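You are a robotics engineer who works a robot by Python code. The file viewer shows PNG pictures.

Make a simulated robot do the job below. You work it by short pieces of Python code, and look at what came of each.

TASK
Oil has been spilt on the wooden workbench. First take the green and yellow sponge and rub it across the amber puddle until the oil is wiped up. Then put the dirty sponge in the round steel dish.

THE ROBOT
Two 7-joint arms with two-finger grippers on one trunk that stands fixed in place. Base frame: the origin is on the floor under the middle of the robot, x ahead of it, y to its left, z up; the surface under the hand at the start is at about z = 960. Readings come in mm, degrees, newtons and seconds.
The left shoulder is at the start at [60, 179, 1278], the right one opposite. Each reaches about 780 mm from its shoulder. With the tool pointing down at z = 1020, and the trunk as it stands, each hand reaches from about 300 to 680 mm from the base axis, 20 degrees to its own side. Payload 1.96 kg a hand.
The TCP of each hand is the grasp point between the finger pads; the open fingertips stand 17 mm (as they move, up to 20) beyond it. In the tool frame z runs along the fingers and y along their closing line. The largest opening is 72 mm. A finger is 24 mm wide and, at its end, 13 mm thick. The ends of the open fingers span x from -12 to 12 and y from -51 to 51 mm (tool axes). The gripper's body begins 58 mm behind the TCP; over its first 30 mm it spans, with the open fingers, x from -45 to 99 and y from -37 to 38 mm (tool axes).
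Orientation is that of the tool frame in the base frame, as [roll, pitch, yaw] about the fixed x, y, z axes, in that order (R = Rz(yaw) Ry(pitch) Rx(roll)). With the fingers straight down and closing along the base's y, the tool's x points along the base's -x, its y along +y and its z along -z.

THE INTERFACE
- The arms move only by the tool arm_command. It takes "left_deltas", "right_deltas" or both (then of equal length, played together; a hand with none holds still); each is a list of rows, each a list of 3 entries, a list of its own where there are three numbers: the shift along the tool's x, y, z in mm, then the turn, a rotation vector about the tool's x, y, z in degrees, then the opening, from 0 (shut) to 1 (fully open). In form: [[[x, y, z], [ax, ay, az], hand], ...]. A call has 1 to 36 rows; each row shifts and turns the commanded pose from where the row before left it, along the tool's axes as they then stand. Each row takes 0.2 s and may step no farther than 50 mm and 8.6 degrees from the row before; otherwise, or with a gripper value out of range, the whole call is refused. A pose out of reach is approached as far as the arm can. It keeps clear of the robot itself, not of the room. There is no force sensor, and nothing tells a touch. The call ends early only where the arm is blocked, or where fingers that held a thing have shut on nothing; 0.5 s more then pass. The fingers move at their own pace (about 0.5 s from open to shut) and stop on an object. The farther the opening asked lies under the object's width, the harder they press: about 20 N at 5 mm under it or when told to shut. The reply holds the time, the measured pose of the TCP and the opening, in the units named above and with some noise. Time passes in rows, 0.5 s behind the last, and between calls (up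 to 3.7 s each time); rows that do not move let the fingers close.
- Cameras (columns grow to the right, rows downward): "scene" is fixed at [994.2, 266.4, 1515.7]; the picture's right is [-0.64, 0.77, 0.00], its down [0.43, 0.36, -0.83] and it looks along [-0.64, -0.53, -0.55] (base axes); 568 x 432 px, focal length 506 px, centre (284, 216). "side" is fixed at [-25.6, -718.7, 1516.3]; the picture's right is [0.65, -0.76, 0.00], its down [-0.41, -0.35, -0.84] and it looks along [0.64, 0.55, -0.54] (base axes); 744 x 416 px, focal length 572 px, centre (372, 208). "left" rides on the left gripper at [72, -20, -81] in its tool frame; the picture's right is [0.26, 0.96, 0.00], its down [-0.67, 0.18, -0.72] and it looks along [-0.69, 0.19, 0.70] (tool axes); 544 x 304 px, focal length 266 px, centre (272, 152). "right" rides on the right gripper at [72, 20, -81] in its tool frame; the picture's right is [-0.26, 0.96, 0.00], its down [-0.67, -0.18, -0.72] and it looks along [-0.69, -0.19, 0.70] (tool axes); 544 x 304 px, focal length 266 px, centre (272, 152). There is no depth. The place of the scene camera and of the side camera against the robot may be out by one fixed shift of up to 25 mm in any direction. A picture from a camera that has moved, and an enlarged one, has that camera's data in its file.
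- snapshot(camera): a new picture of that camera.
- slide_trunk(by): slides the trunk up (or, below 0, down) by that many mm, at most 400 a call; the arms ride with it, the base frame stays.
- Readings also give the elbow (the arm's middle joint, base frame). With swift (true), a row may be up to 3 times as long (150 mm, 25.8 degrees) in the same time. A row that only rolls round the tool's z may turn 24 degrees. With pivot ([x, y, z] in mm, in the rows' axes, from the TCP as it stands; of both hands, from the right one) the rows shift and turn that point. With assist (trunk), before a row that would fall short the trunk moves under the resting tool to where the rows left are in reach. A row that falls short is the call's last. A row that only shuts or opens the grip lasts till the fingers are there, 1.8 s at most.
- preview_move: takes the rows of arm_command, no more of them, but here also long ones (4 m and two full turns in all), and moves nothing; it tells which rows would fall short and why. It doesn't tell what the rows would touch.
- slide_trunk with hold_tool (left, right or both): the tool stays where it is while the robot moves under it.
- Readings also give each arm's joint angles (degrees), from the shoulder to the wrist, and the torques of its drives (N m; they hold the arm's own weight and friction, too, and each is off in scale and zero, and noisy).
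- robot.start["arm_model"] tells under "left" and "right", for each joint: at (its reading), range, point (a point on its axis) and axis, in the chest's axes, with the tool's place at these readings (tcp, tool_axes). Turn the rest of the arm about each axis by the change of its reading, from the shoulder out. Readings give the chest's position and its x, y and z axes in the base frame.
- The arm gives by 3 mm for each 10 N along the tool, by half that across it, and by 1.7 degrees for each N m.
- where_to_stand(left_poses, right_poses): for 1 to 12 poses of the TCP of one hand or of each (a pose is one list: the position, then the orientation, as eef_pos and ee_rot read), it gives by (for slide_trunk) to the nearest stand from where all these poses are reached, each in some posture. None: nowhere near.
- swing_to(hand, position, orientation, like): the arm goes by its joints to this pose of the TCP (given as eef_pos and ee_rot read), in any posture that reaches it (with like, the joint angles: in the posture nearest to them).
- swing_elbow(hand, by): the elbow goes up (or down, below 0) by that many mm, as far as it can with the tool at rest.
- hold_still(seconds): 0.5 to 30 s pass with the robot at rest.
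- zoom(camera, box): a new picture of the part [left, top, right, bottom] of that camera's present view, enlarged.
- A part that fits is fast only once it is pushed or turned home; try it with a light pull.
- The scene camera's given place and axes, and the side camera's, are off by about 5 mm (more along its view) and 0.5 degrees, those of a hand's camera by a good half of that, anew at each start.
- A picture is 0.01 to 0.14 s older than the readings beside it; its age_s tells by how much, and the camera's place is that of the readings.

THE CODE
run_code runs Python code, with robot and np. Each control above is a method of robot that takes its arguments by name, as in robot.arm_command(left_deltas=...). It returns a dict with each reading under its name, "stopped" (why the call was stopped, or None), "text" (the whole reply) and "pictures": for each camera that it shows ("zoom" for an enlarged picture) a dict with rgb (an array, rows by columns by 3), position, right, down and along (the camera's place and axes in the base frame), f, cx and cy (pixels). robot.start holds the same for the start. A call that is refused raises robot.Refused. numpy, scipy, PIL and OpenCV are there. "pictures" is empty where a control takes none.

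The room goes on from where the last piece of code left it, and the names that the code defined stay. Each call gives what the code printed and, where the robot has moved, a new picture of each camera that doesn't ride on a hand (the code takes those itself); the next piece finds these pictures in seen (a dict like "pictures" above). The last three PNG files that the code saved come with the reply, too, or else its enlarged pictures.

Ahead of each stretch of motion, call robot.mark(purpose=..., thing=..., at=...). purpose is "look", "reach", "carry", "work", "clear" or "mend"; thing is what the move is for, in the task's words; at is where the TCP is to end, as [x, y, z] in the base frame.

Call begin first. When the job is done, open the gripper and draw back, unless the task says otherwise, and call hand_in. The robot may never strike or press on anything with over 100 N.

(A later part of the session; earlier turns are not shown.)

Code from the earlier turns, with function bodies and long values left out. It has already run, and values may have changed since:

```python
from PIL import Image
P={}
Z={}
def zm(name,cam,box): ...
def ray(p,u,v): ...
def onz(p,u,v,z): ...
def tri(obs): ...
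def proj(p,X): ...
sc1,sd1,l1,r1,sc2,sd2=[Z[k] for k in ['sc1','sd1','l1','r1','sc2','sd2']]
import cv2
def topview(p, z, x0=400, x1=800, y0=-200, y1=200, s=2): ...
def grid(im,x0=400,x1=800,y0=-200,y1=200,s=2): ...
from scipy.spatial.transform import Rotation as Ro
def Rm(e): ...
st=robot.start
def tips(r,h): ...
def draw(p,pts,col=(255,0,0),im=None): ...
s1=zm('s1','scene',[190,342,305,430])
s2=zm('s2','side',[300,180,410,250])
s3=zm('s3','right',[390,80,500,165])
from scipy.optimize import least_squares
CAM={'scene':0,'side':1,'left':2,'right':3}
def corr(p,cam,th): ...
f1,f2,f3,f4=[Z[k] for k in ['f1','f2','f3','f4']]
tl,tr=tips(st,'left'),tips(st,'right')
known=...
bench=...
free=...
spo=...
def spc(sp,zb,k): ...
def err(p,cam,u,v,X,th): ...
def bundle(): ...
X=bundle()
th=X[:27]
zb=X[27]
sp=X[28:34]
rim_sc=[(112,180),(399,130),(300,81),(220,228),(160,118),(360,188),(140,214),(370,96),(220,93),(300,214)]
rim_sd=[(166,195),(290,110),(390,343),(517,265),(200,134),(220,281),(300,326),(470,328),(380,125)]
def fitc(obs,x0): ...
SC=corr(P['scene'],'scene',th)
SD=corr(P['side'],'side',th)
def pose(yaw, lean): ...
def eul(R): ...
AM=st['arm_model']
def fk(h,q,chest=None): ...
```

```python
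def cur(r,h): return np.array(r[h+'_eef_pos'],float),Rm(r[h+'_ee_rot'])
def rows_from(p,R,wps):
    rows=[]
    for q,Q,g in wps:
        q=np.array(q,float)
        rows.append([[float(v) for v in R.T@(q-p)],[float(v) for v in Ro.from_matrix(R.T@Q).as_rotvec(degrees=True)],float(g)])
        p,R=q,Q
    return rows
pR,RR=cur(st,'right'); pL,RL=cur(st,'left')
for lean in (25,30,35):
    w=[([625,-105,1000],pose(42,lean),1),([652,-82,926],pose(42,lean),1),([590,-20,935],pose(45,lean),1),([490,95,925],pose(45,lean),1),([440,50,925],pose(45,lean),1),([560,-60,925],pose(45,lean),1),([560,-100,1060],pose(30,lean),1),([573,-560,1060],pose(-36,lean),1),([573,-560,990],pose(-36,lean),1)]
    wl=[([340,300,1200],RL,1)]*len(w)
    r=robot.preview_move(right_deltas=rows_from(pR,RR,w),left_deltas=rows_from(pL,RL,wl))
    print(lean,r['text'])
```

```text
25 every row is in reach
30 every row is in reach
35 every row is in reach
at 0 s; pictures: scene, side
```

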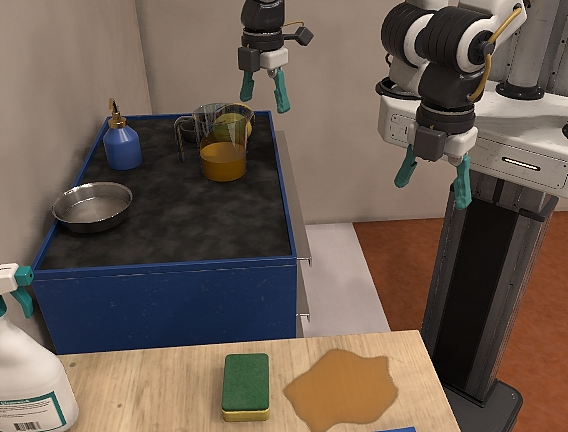

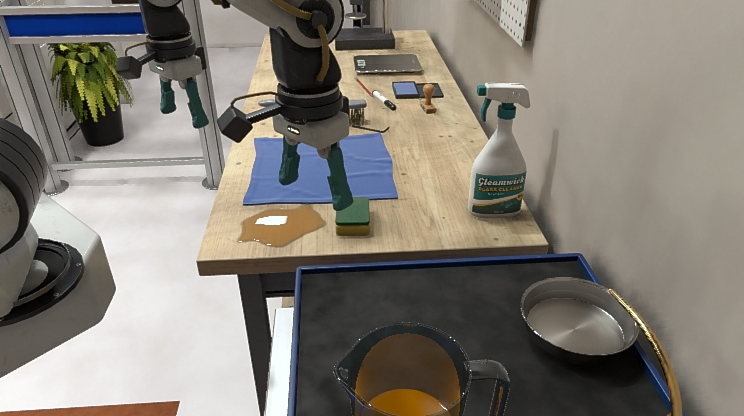

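```python
from scipy.spatial.transform import Slerp
LEAN=27
def line(p,R,q,Q,n,g,g1=None):
    S=Slerp([0,1],Ro.from_matrix([R,Q])); out=[]
    for i in range(1,n+1):
        s=.5-.5*np.cos(np.pi*i/n); out.append((p+(np.array(q)-p)*s,S(min(s,1)).as_matrix(),g if g1 is None else g+(g1-g)*s))
    return out
def show(r):
    print(r['stopped'],{k:r[k] for k in ['time','right_eef_pos','right_ee_rot','right_finger_gap','right_joint angles','right_joint torques','right_elbow','chest position']})
G=np.array([652,-82.3,926.]); RG=pose(42,LEAN); pre=G-70*RG[:,2]
wr=line(pR,RR,pre,RG,14,1); wl=line(pL,RL,[380,250,1190],RL,10,1); wl+= [wl[-1]]*4
a,b=rows_from(pR,RR,wr),rows_from(pL,RL,wl)
t=robot.preview_move(right_deltas=a,left_deltas=b)['text']; print(t,pre,eul(RG))
if t.startswith('every'):
    robot.mark(purpose='reach',thing='green and yellow sponge',at=[float(v) for v in G])
    r=robot.arm_command(right_deltas=a,left_deltas=b); show(r)
    h1=robot.snapshot(camera='right')['pictures']['right']; Image.fromarray(h1['rgb']).resize((1632,912),Image.LANCZOS).save('h1.png')
    hl=robot.snapshot(camera='left')['pictures']['left']; Image.fromarray(hl['rgb']).resize((1088,608),Image.LANCZOS).save('hl.png')
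```

```text
every row is in reach [ 628.38335165 -103.56452569  988.37045669] [-180.   27. -138.]
None {'time': 4.0, 'right_eef_pos': [627.8, -101.0, 990.4], 'right_ee_rot': [-179.9, 26.9, -138.1], 'right_finger_gap': 72.0, 'right_joint angles': [13.0, 68.6, 24.7, 70.4, -6.9, 24.5, -43.5], 'right_joint torques': [-0.23, -17.67, 2.14, -5.66, 0.05, -0.49, 0.13], 'right_elbow': [321.8, -220.2, 1348.2], 'chest position': [2.3, 0.6, 1278.1]}
at 4 s; pictures: scene, side, h1.png, hl.png
```

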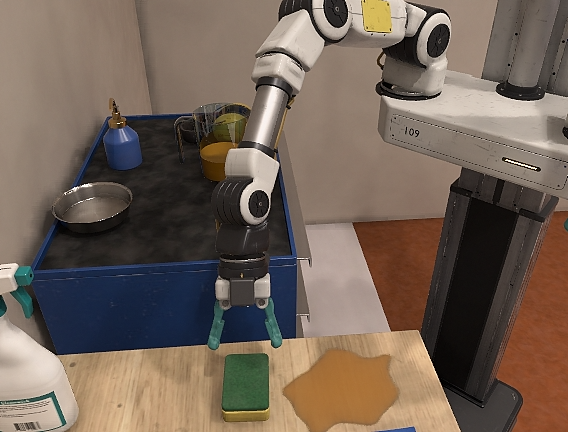

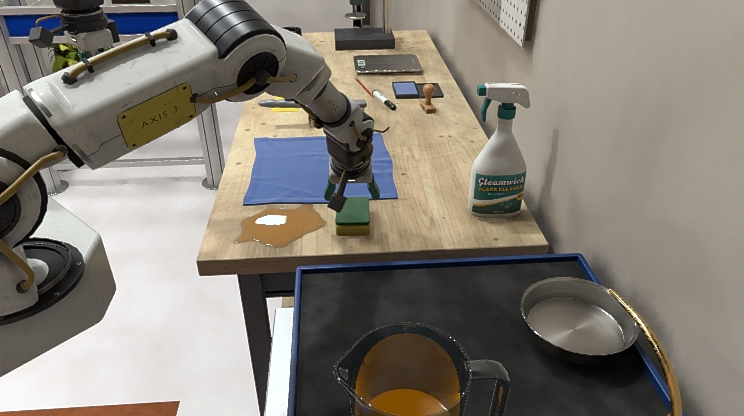

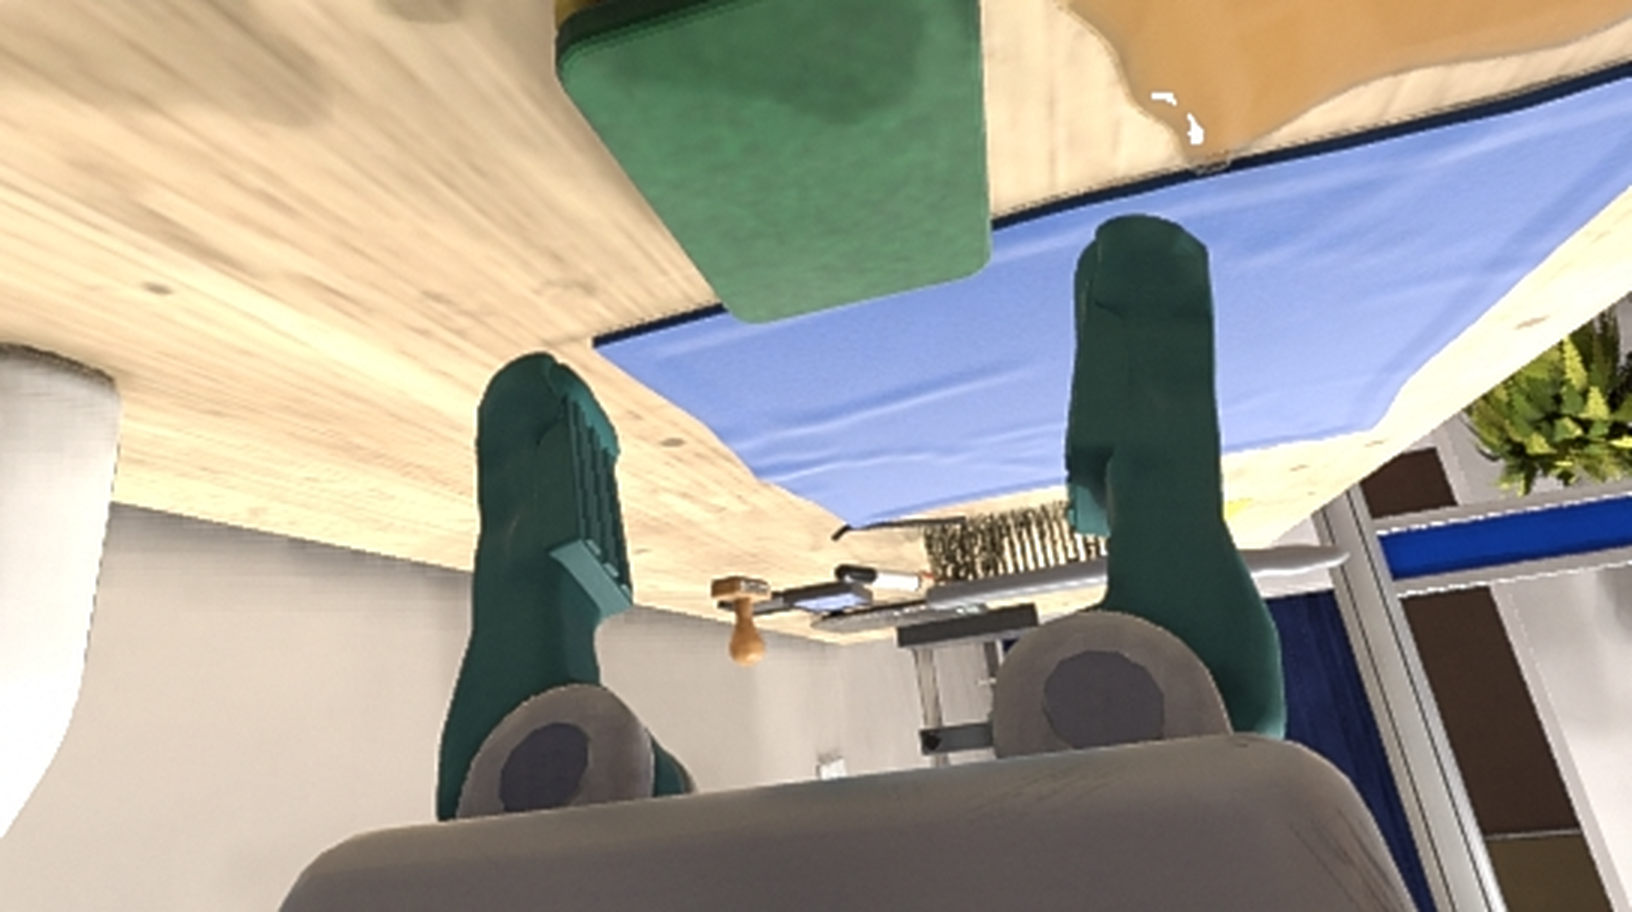

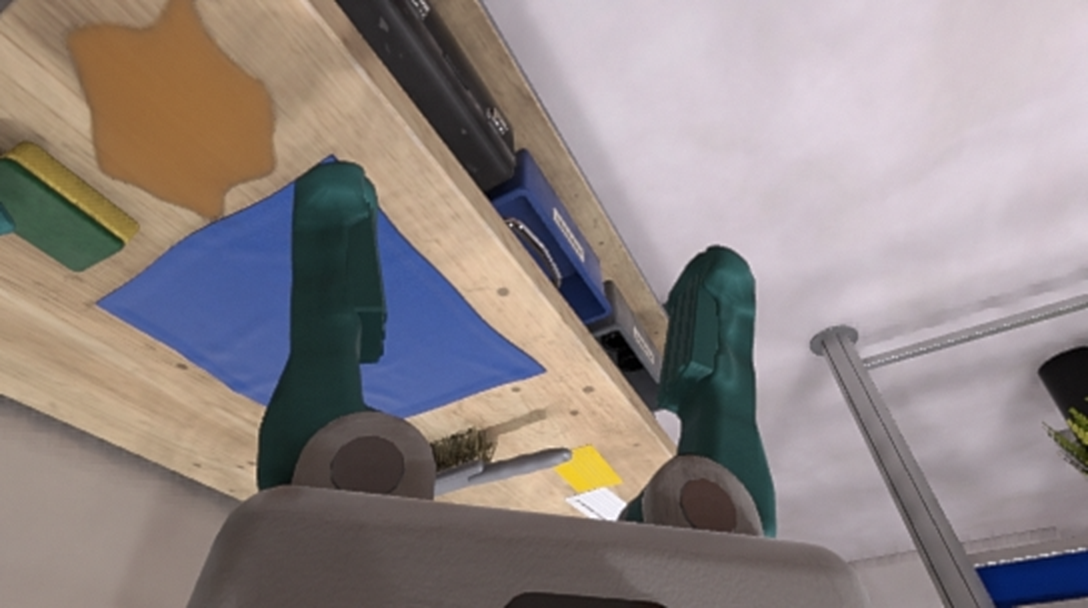

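```python
def avg(cam='right',n=8):
    rs=[robot.snapshot(camera=cam) for i in range(n)]
    ps=[x['pictures'][cam] for x in rs]; q=dict(ps[-1])
    for k in ['position','right','down','along']: q[k]=np.mean([p[k] for p in ps],0)
    q['rgb']=np.mean([p['rgb'] for p in ps],0).astype('u1')
    print(np.std([p['position'] for p in ps],0), list(rs[-1].keys()))
    return q,rs
h1,rs=avg(); print(rs[-1]['text'])
print(h1['position'], np.array(r['right_eef_pos'])+Rm(r['right_ee_rot'])@[72,20,-81], pre+RG@[72,20,-81])
q=corr(h1,'right',th)
for k in [(-1,-1,1),(1,-1,1),(1,1,1),(-1,1,1)]: print(k,(proj(q,spc(sp,zb,k))*3).round())
g1=zm('g1','scene',[180,290,320,430]); g2=zm('g2','side',[300,165,410,245])
```

```text
[0. 0. 0.] ['stopped', 'text', 'taken', 'pictures']
taken
[ 540.1 -152.3 1028.4] [ 539.2919962  -153.35332626 1030.02906122] [ 539.99832765 -156.23410416 1027.85466917]
(-1, -1, 1) [513.  45.]
(1, -1, 1) [728. 320.]
(1, 1, 1) [979. 263.]
(-1, 1, 1) [946. -92.]
g1 (432, 568, 3) {'position': array([ 994.2,  266.4, 1515.7]), 'right': array([-0.6415,  0.7672,  0.    ]), 'down': array([ 0.4251,  0.3555, -0.8324]), 'along': array([-0.6386, -0.534 , -0.5541]), 'f': 1562.2, 'cx': 388.9, 'cy': -228.3, 'age_s': 0.069}
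g2 (416, 744, 3) {'position': array([ -25.6, -718.7, 1516.3]), 'right': array([ 0.6532, -0.7572,  0.    ]), 'down': array([-0.4052, -0.3495, -0.8448]), 'along': array([ 0.6397,  0.5518, -0.5351]), 'f': 2971.7, 'cx': 460.4, 'cy': 223.6, 'age_s': 0.105}
at 4 s; pictures: g1.png, g2.png
```

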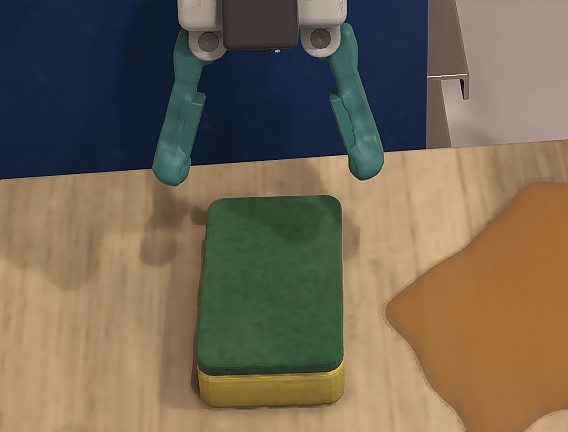

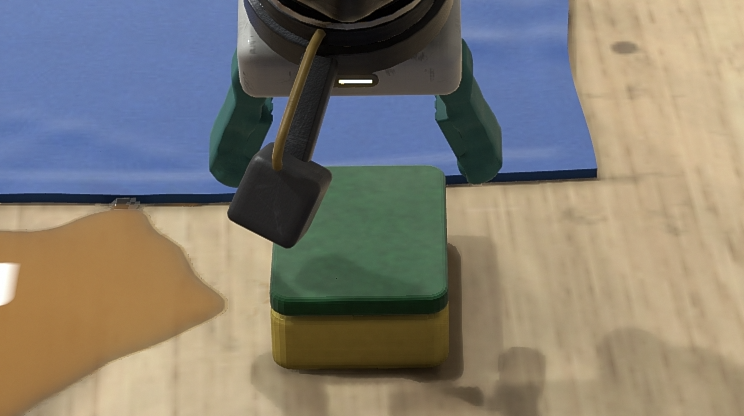

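```python
rr=dict(r); rr['right_eef_pos']=[628.2,-100.5,989.6]; t2=tips(rr,'right')
h1['position']=np.array([539.7,-152.8,1029.2])
known+=[(g1,'scene',170,178,t2[0]),(g1,'scene',366,174,t2[5]),(g2,'side',232,177,t2[5]),(g2,'side',480,174,t2[0])]
spo+=[(h1,'right',543/3,52/3,(-1,-1,1)),(h1,'right',737/3,329/3,(1,-1,1)),(h1,'right',991/3,268/3,(1,1,1))]
free['cloth2'].append((h1,'right',593/3,348/3)); free['cloth2'].append((hl,'left',97/2,303/2)); free['cloth'].append((hl,'left',333/2,155/2))
X=bundle(); th=X[:27]; zb=X[27]; sp=X[28:34]
yv=RG[:,1]
print('lateral sponge-hand',(np.array([sp[0],sp[1],0])-[628.2,-100.5,0])@yv)
# direct lateral checks
for nm,p,c,uf,vf,us,vs in [('scene',g1,'scene',268.5,170,273,278),('side',g2,'side',355.5,168,359,230)]:
    q=corr(p,c,th); a=onz(q,uf,vf,978); b=onz(q,us,vs,zb+sp[5]); print(nm,a.round(1),b.round(1),(b-a)@yv)
```

```text
cost 33.36345388886164 135 2.4737568961695198
th [-10.6  -3.3   0.2] [[ 2.62 -1.29  6.21  0.49  0.03  0.05]
 [ 2.38 -1.17  4.2   0.53 -0.12  0.18]
 [ 0.92  0.22 -5.26  0.03  0.11 -0.23]
 [-1.29  1.24  0.29  0.06  0.15  0.14]]
zb,sp [901.9 650.6 -80.6  42.   92.7  63.5  31.1] [1.  0.9 0.9 0.2 0.6 0.4 0.5]
[ 614.   -43.6  632.   -48.7  462.3   39.3  379.7   49.6  549.   130.8  907.3  776.8  -92.4  907.2  426.6 -169.8  967.6  743.5 -490.3  969.6]
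lateral sponge-hand -0.15953321491189565
scene [635.  -95.3 978. ] [651.8 -79.2 933. ] 0.758629562902388
side [ 627.  -101.3  978. ] [649.9 -80.8 933. ] -0.022709651961147888
at 4 s; pictures: none, as the robot has not moved
```

```python
g3=zm('g3','scene',[200,285,295,357])
q=corr(g3,'scene',th); T=np.array([628.2,-100.5,989.6]); im=np.ascontiguousarray(g3['rgb']).copy()
for z in (-30,-20,-10,0,10,17):
    im=draw(q,[T+RG@[-8,s*31.8,z] for s in (-1,1)],(255,255,0) if z else (255,0,0),im)
Image.fromarray(im).resize((1136,864),Image.LANCZOS).save('g3.png')
```

```text
g3 (432, 568, 3) {'position': array([ 994.2,  266.4, 1515.7]), 'right': array([-0.6415,  0.7672,  0.    ]), 'down': array([ 0.4251,  0.3555, -0.8324]), 'along': array([-0.6386, -0.534 , -0.5541]), 'f': 3027.0, 'cx': 502.2, 'cy': -411.8, 'age_s': 0.069}
at 4 s; pictures: g3.png
```

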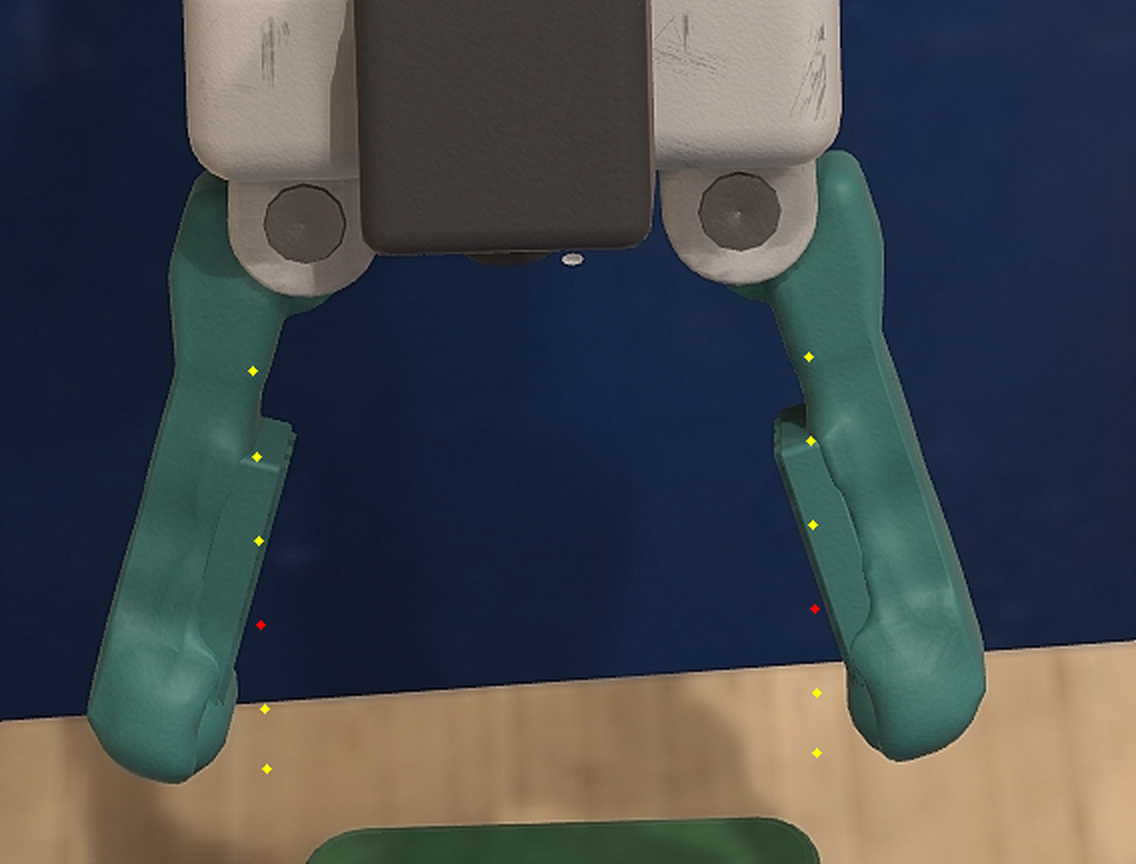

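```python
G=np.array([654.2,-77.1,931.0])
w=line(T,RG,G,RG,6,1)+[(G,RG,1),(G,RG,0)]
robot.mark(purpose='reach',thing='green and yellow sponge',at=[float(v) for v in G])
r=robot.arm_command(right_deltas=rows_from(T,RG,w)); show(r); rG=r
def look(boxs=[180,290,420,432],boxd=[220,150,420,270]):
    global hh
    hh=robot.snapshot(camera='right')['pictures']['right']; Image.fromarray(hh['rgb']).resize((1088,608),Image.LANCZOS).save('h1.png')
    for n,c,b in (('g1','scene',boxs),('g2','side',boxd)):
        p=robot.zoom(camera=c,box=b)['pictures']['zoom']; Z[n]=p; Image.fromarray(p['rgb']).resize((p['rgb'].shape[1]*3//2,p['rgb'].shape[0]*3//2),Image.LANCZOS).save(n+'.png')
look([180,310,320,432],[300,165,410,245])
```

```text
None {'time': 8.8, 'right_eef_pos': [654.4, -78.5, 931.1], 'right_ee_rot': [179.9, 27.0, -138.1], 'right_finger_gap': 19.7, 'right_joint angles': [6.4, 84.8, 24.1, 48.6, -7.3, 28.9, -44.2], 'right_joint torques': [-0.46, -16.77, 1.13, -4.63, 0.03, -0.16, 0.14], 'right_elbow': [331.9, -195.1, 1273.7], 'chest position': [2.1, 0.8, 1278.1]}
at 9 s; pictures: scene, side, h1.png, g1.png, g2.png
```

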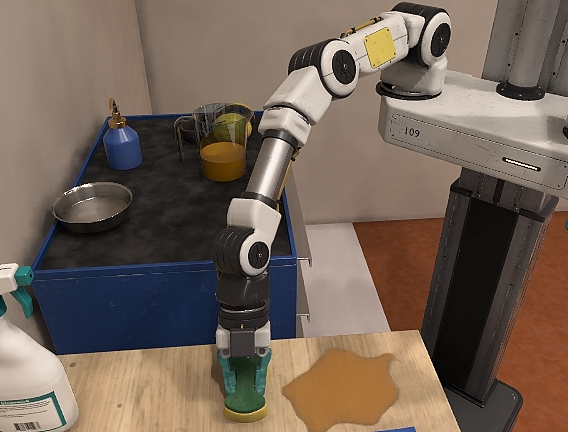

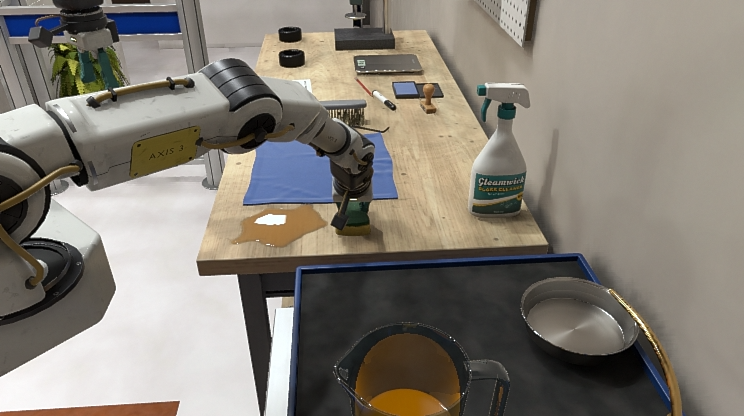

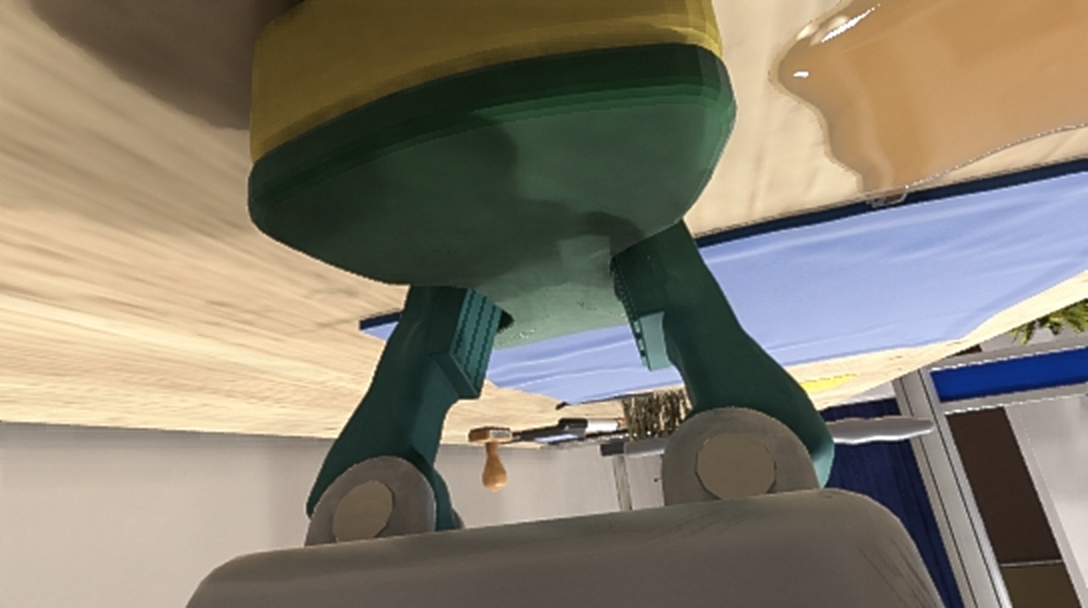

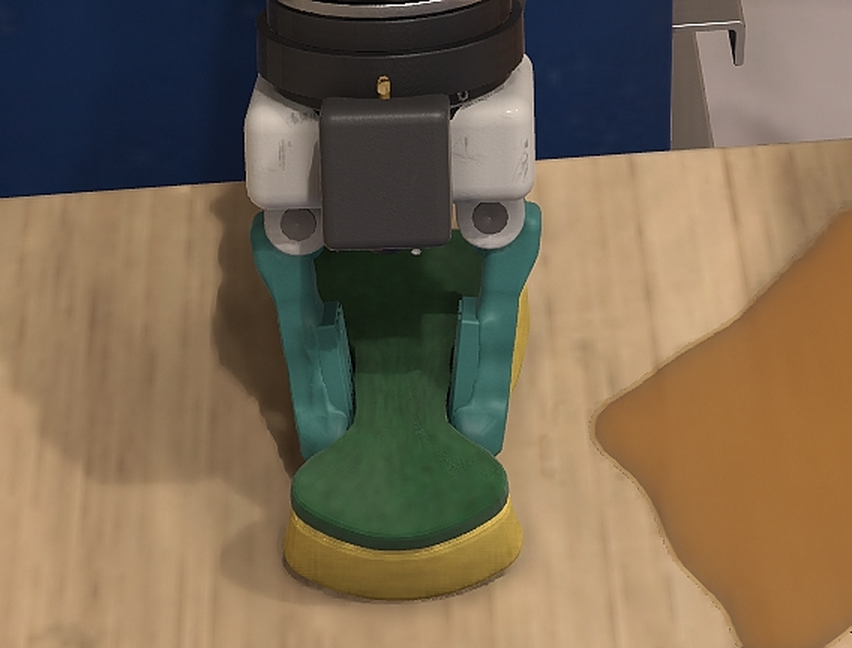

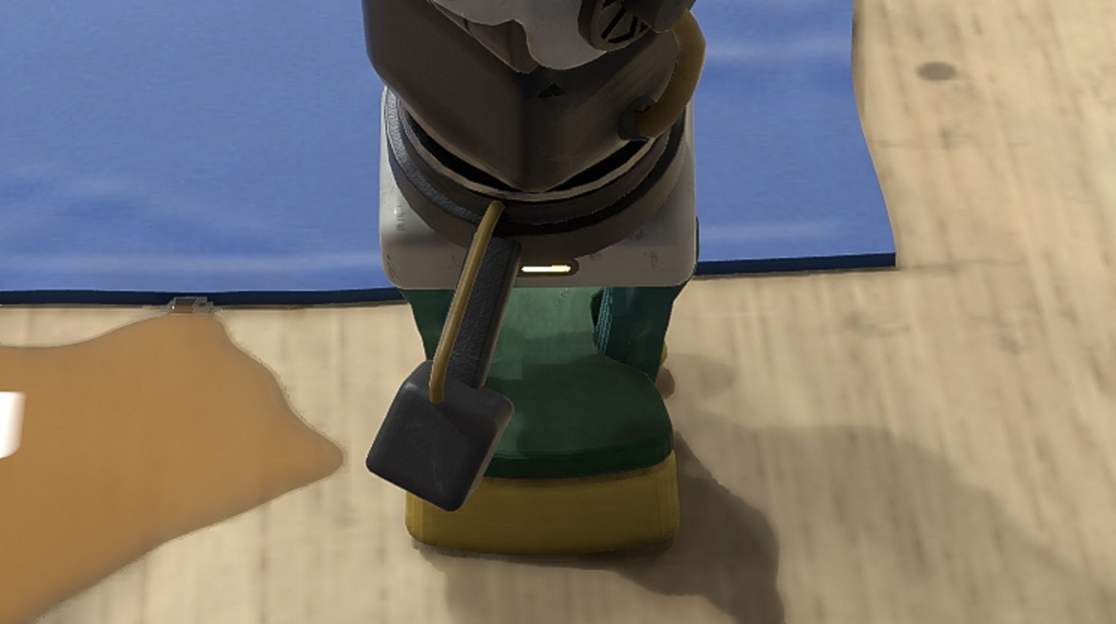

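```python
ZB=901.
ea=np.array([1,1,0])/2**.5; eb=np.array([-1,1,0])/2**.5
def ab(a,b,z): return ea*a+eb*b+np.array([0,0,z])
def benchview(p,z=ZB,a0=280,a1=530,b0=-580,b1=-220,s=3,gr=True):
    A,B=np.meshgrid(np.arange(a1*s,a0*s,-1)/s,np.arange(b1*s,b0*s,-1)/s,indexing='ij')
    d=A[...,None]*ea+B[...,None]*eb+np.array([0,0,z])-p['position']; zz=d@p['along']
    u=p['cx']+p['f']*(d@p['right'])/zz; v=p['cy']+p['f']*(d@p['down'])/zz
    im=cv2.remap(np.ascontiguousarray(p['rgb']),(u-.5).astype('f4'),(v-.5).astype('f4'),cv2.INTER_CUBIC)
    if gr:
        for a in range(a0,a1,20):
            cv2.putText(im,str(a),(2,(a1-a)*s+4),0,.4,(255,0,0),1)
            for b in range(b0,b1,20): cv2.circle(im,((b1-b)*s,(a1-a)*s),1,(255,255,255),-1)
        for b in range(b0,b1,20): cv2.putText(im,str(b),((b1-b)*s-20,12),0,.4,(255,0,0),1)
    return im
def maps():
    a=corr(robot.zoom(camera='scene',box=[210,290,460,432])['pictures']['zoom'],'scene',th)
    b=corr(robot.zoom(camera='side',box=[195,180,395,280])['pictures']['zoom'],'side',th)
    c=corr(robot.zoom(camera='left',box=[0,0,240,135])['pictures']['zoom'],'left',th)
    for n,p in (('m1',a),('m2',b),('m3',c)): Z[n]=p; Image.fromarray(benchview(p)).save(n+'.png')
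maps(); print(G@ea,G@eb,np.r_[sp[:2],0]@ea,np.r_[sp[:2],0]@eb)
```

```text
408.0713234227566 -517.1071890817223 403.07364198388626 -516.9972062827703
at 9 s; pictures: m1.png, m2.png, m3.png
```

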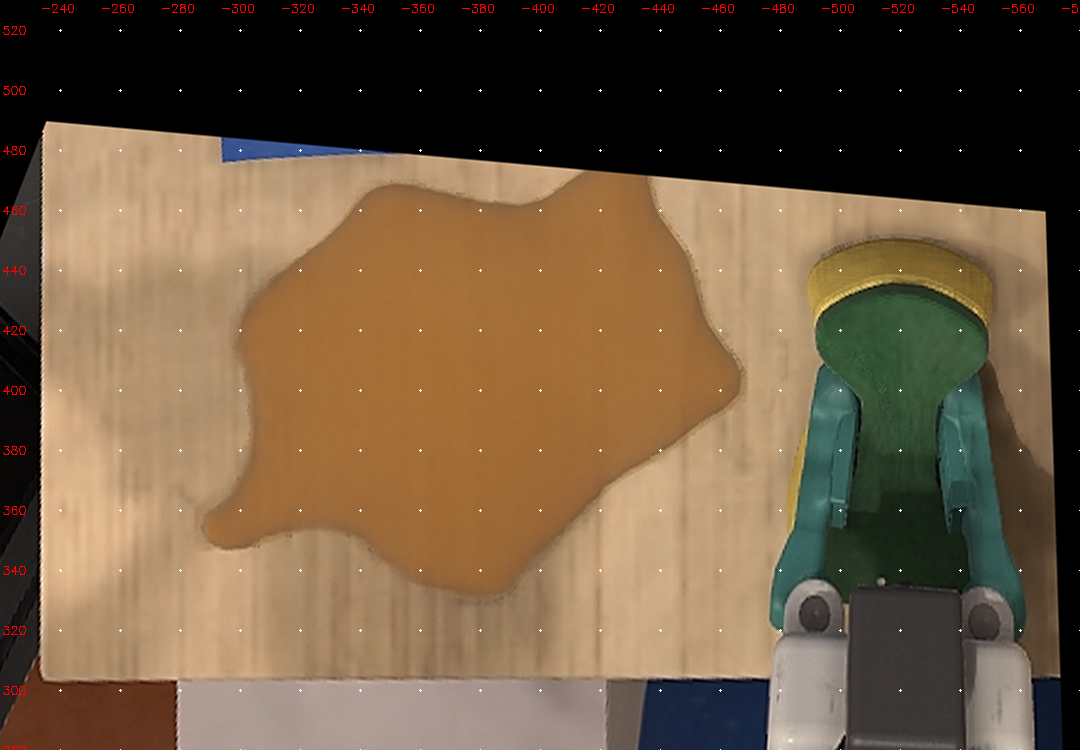

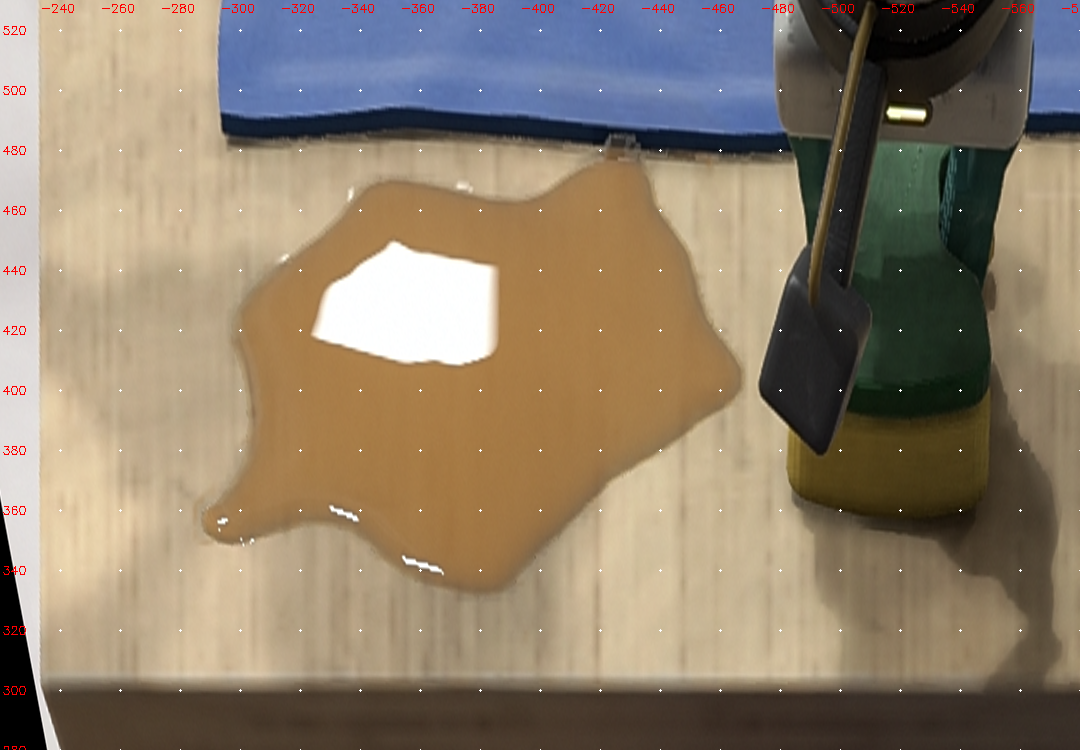

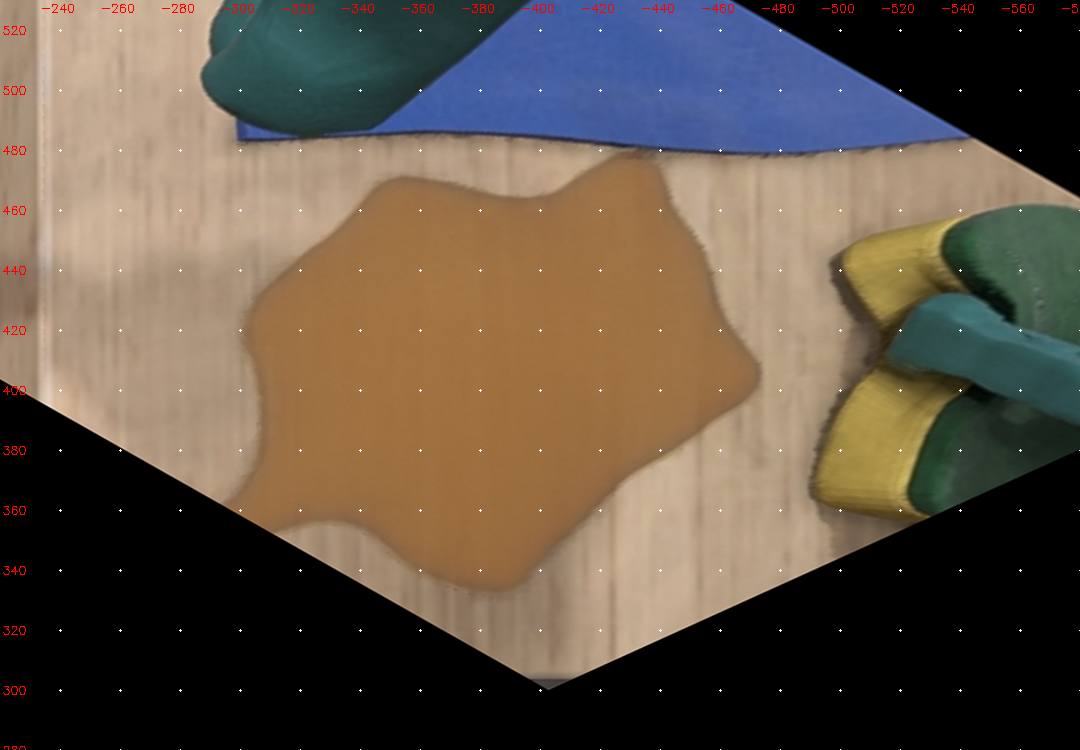

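```python
from scipy.interpolate import PchipInterpolator
def path(pts,step,ramp=2):
    pts=np.array(pts,float); s=np.r_[0,np.cumsum(np.linalg.norm(np.diff(pts,axis=0),axis=1))]
    f=PchipInterpolator(s,pts); ss=np.linspace(0,s[-1],1000); pp=f(ss); L=np.r_[0,np.cumsum(np.linalg.norm(np.diff(pp,axis=0),axis=1))]
    n=int(np.ceil(L[-1]/step))+ramp; v=np.array([min(1,(i+1)/(ramp+1),(n-i)/(ramp+1)) for i in range(n)])
    return f(np.interp(np.cumsum(v)/v.sum()*L[-1],L,ss))
GR=36/72; ZW=927.5
C=G.copy()
pp=path([C,ab(431,-498,ZW+.5),ab(435,-470,ZW),ab(437.5,-430,ZW),ab(440,-380,ZW),ab(439,-335,ZW)],11)
w=[(p,RG,GR) for p in pp]; print(len(w))
robot.mark(purpose='work',thing='amber puddle of oil',at=[float(v) for v in pp[-1]])
r=robot.arm_command(right_deltas=rows_from(C,RG,w)); C=pp[-1]; show(r)
maps()
```

```text
20
None {'time': 13.3, 'right_eef_pos': [548.1, 70.5, 928.1], 'right_ee_rot': [-179.6, 26.9, -138.0], 'right_finger_gap': 37.2, 'right_joint angles': [-16.3, 70.1, 11.5, 77.8, -3.8, 7.4, -20.4], 'right_joint torques': [-1.78, -14.76, 1.42, -3.77, 0.05, -0.06, 0.18], 'right_elbow': [311.7, -99.0, 1339.6], 'chest position': [2.1, 1.0, 1278.1]}
at 13 s; pictures: scene, side, m1.png, m2.png, m3.png
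```

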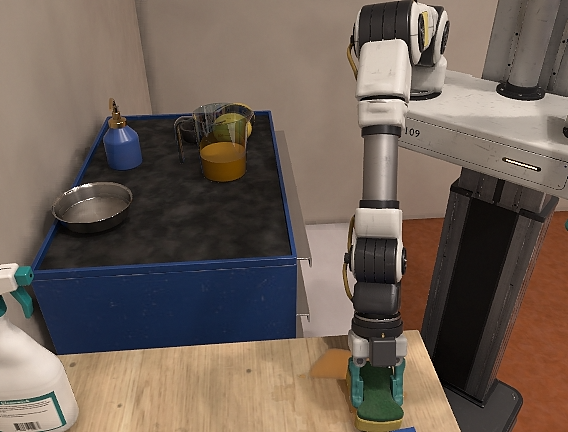

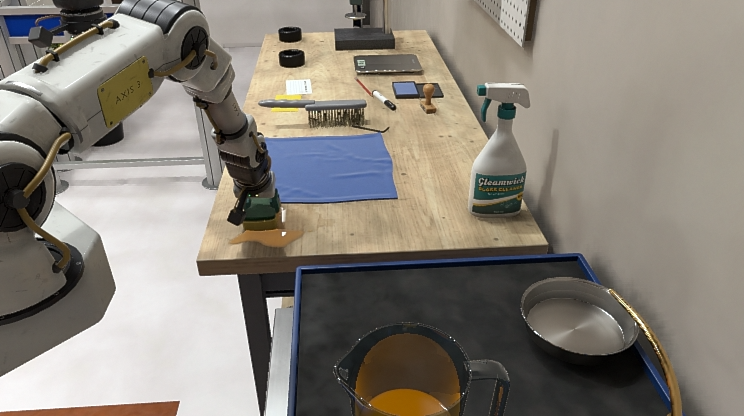

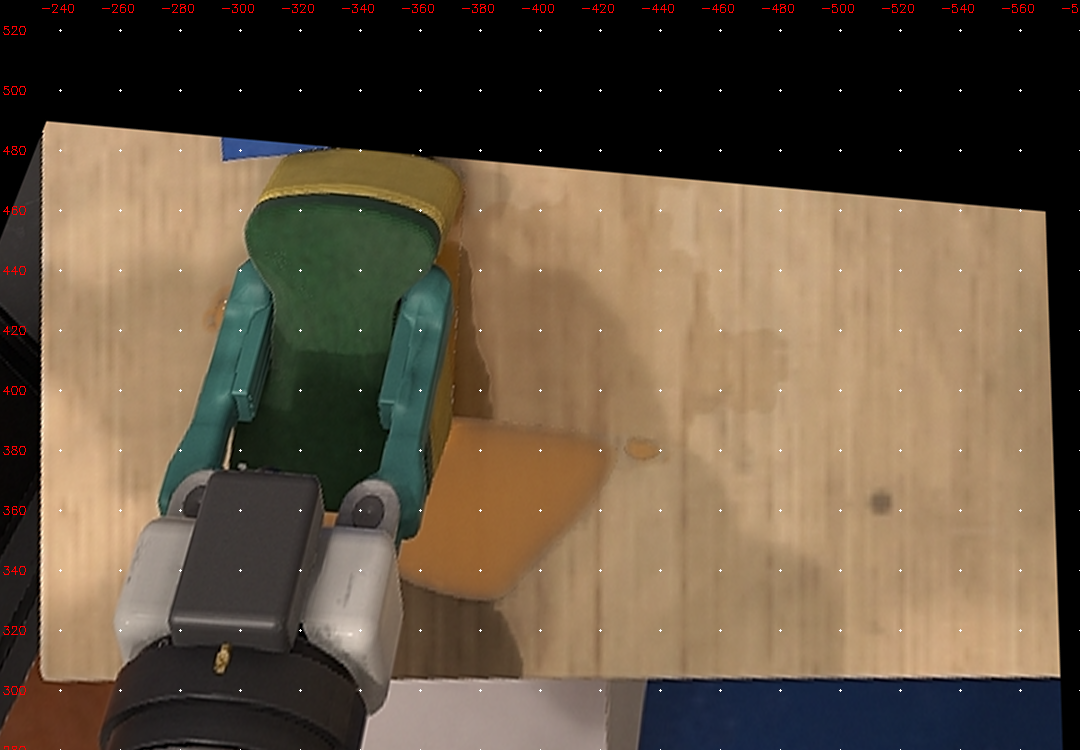

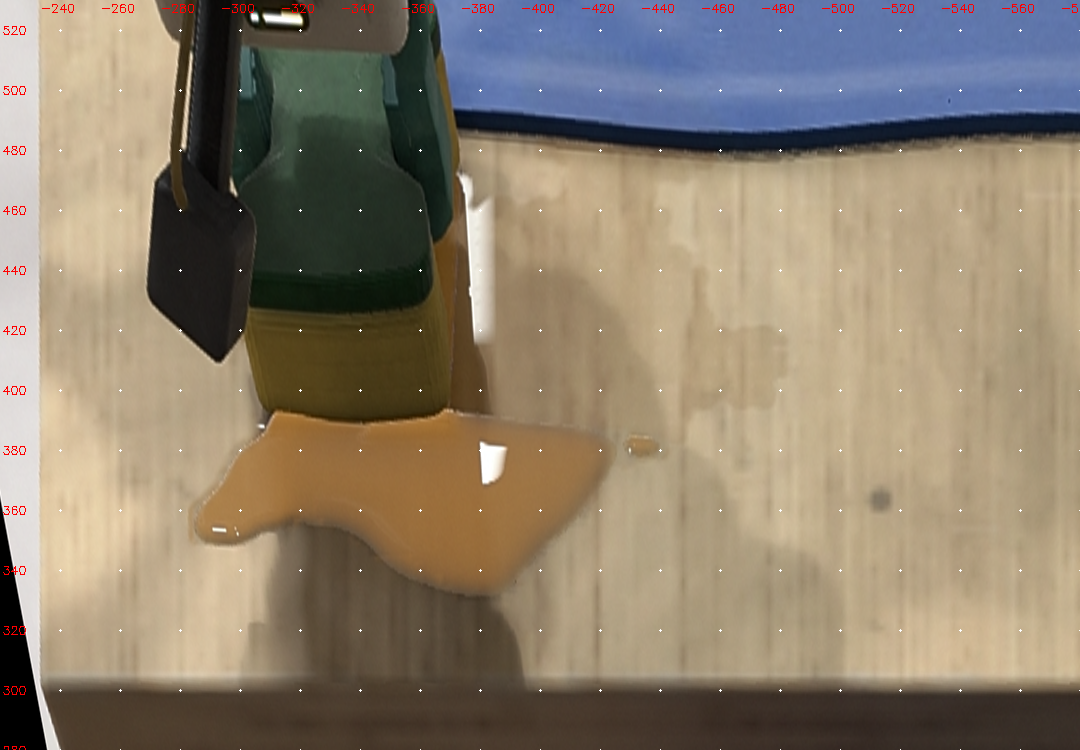

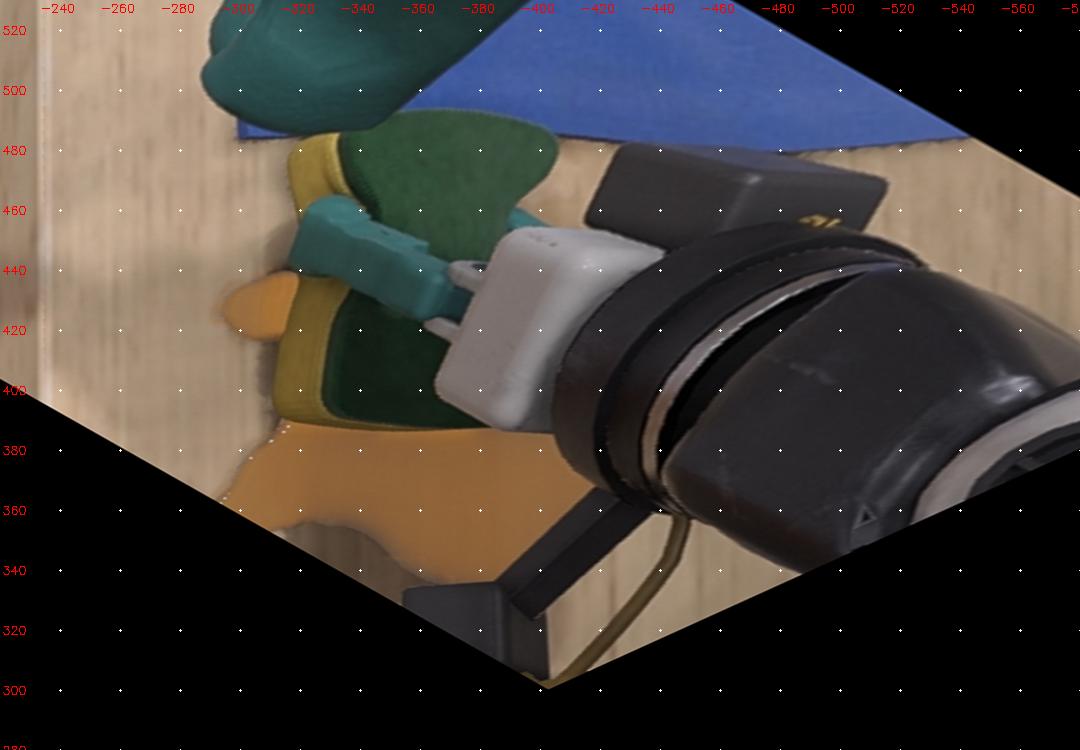

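```python
pp=path([C,ab(437,-305,ZW),ab(425,-286,ZW),ab(400,-281,ZW),ab(380,-288,ZW),ab(372,-310,ZW),ab(370,-380,ZW),ab(374,-440,ZW),ab(388,-480,ZW),ab(408,-500,ZW)],11)
w=[(p,RG,GR) for p in pp]; print(len(w)); rows=rows_from(C,RG,w)
t=robot.preview_move(right_deltas=rows)['text']; print(t)
if t.startswith('every'):
    robot.mark(purpose='work',thing='amber puddle of oil',at=[float(v) for v in pp[-1]])
    r=robot.arm_command(right_deltas=rows); C=pp[-1]; show(r)
    maps()
```

```text
32
every row is in reach
None {'time': 20.1, 'right_eef_pos': [640.0, -67.9, 927.7], 'right_ee_rot': [180.0, 26.9, -138.1], 'right_finger_gap': 37.2, 'right_joint angles': [8.2, 83.3, 28.1, 54.9, -17.4, 25.3, -36.4], 'right_joint torques': [-0.05, -17.31, 1.59, -4.98, -0.04, -0.99, 0.15], 'right_elbow': [331.0, -202.3, 1280.2], 'chest position': [2.0, -0.0, 1278.1]}
at 20 s; pictures: scene, side, m1.png, m2.png, m3.png
```

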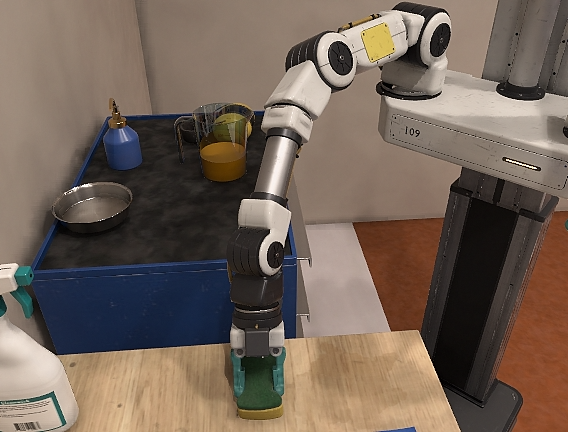

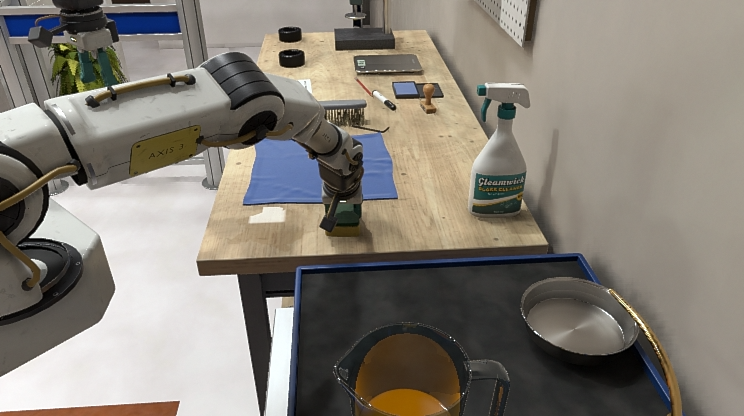

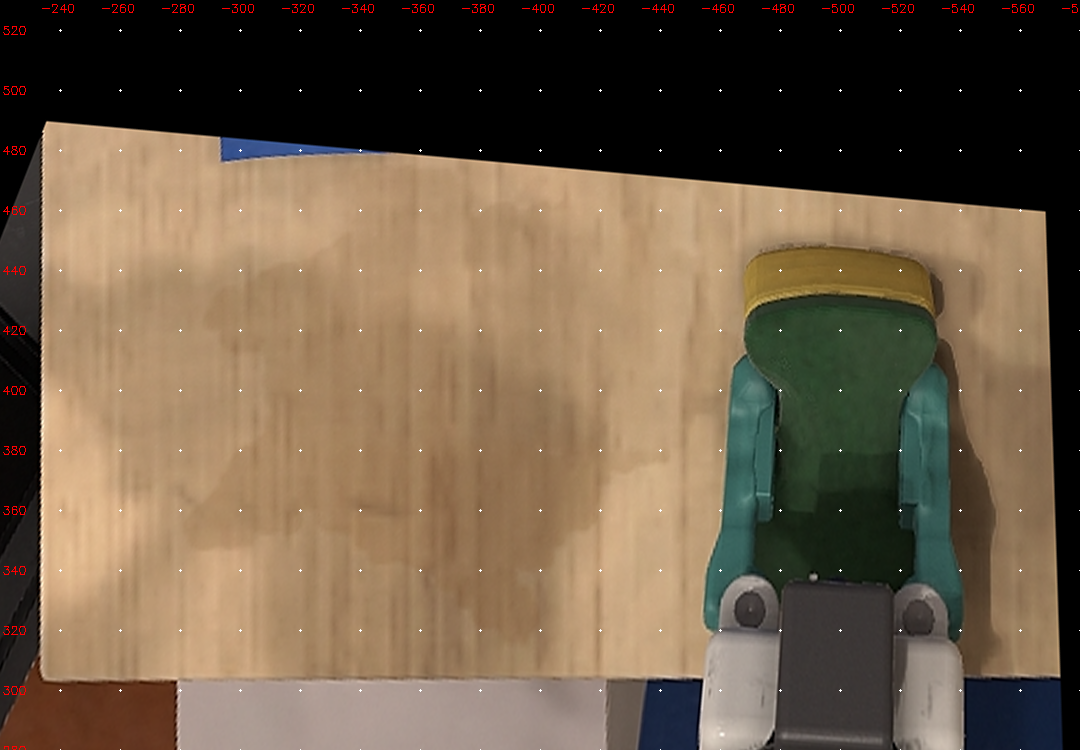

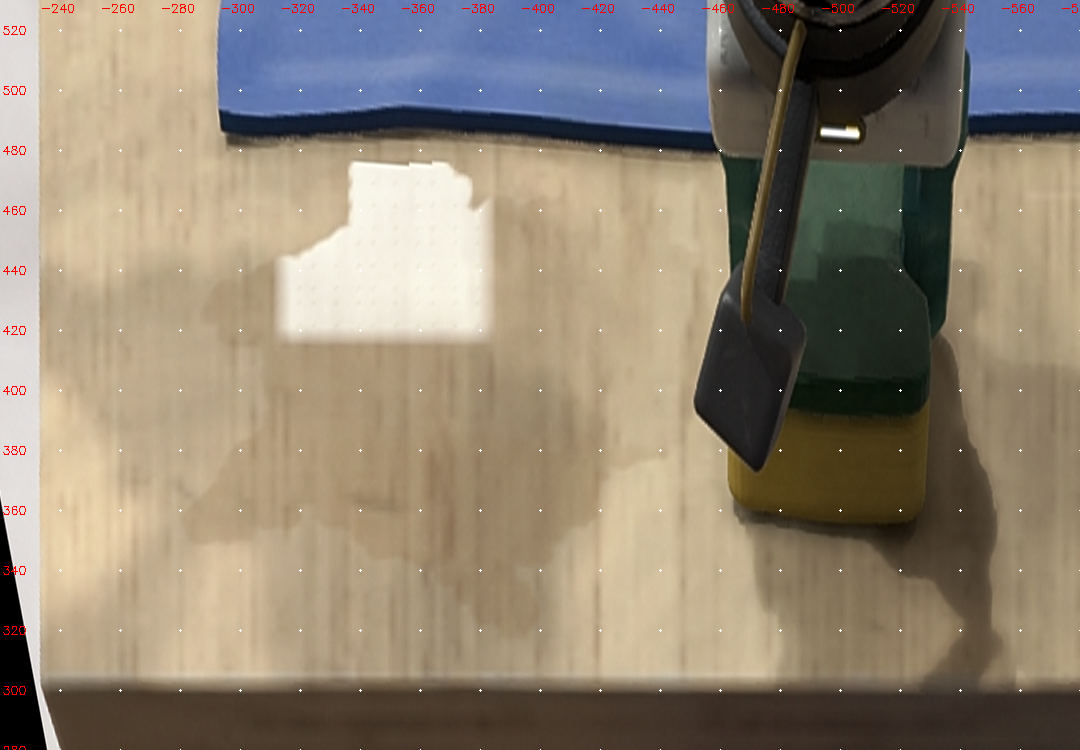

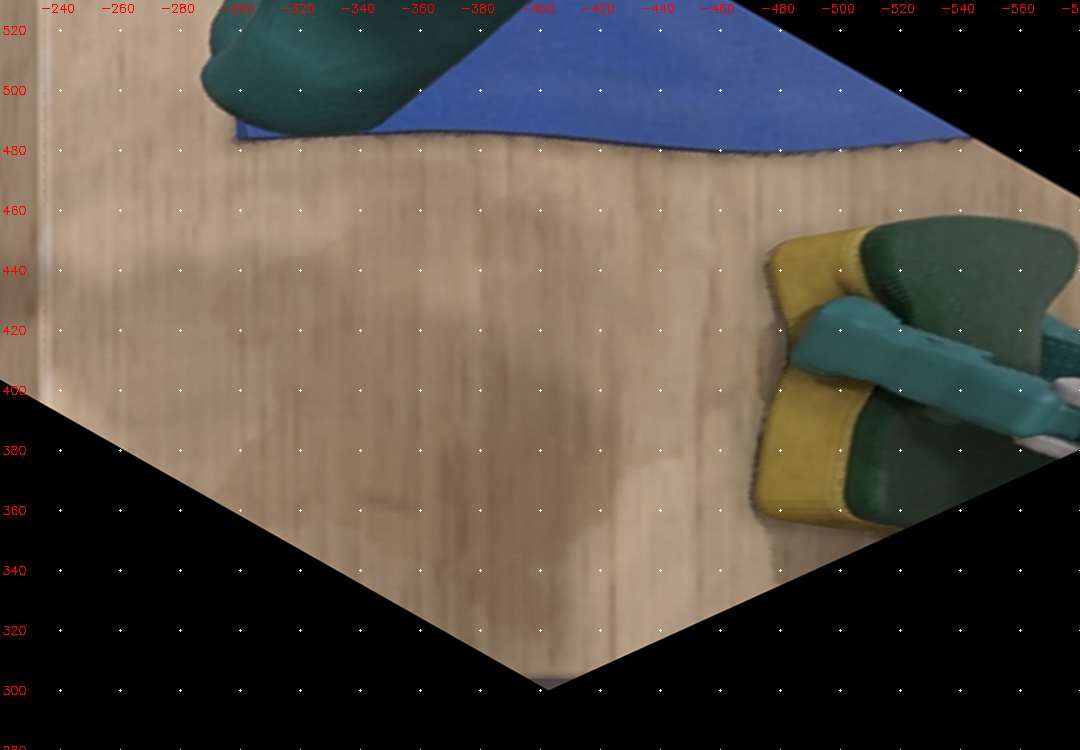

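```python
prev={k:Z[k] for k in ('m1','m2','m3')}
ZW=926.
pp=path([C,ab(428,-480,ZW),ab(436,-445,ZW),ab(440,-380,ZW),ab(439,-335,ZW),ab(437,-305,ZW),ab(425,-286,ZW),ab(400,-281,ZW),ab(378,-288,ZW),ab(368,-310,ZW),ab(363,-380,ZW),ab(368,-430,ZW),ab(386,-475,ZW),ab(406,-497,ZW)],17)
w=[(p,RG,GR) for p in pp]; print(len(w)); rows=rows_from(C,RG,w)
assert len(w)<=36
robot.mark(purpose='work',thing='amber puddle of oil',at=[float(v) for v in pp[-1]])
r=robot.arm_command(right_deltas=rows); C=pp[-1]; show(r)
maps()
```

```text
32
None {'time': 26.9, 'right_eef_pos': [636.4, -66.5, 927.1], 'right_ee_rot': [180.0, 26.8, -138.1], 'right_finger_gap': 37.2, 'right_joint angles': [10.7, 84.2, 32.8, 56.2, -26.9, 25.4, -31.0], 'right_joint torques': [0.1, -17.04, 1.72, -4.93, -0.14, -0.99, 0.13], 'right_elbow': [333.0, -209.3, 1277.7], 'chest position': [1.8, -0.0, 1278.1]}
at 27 s; pictures: scene, side, m1.png, m2.png, m3.png
```

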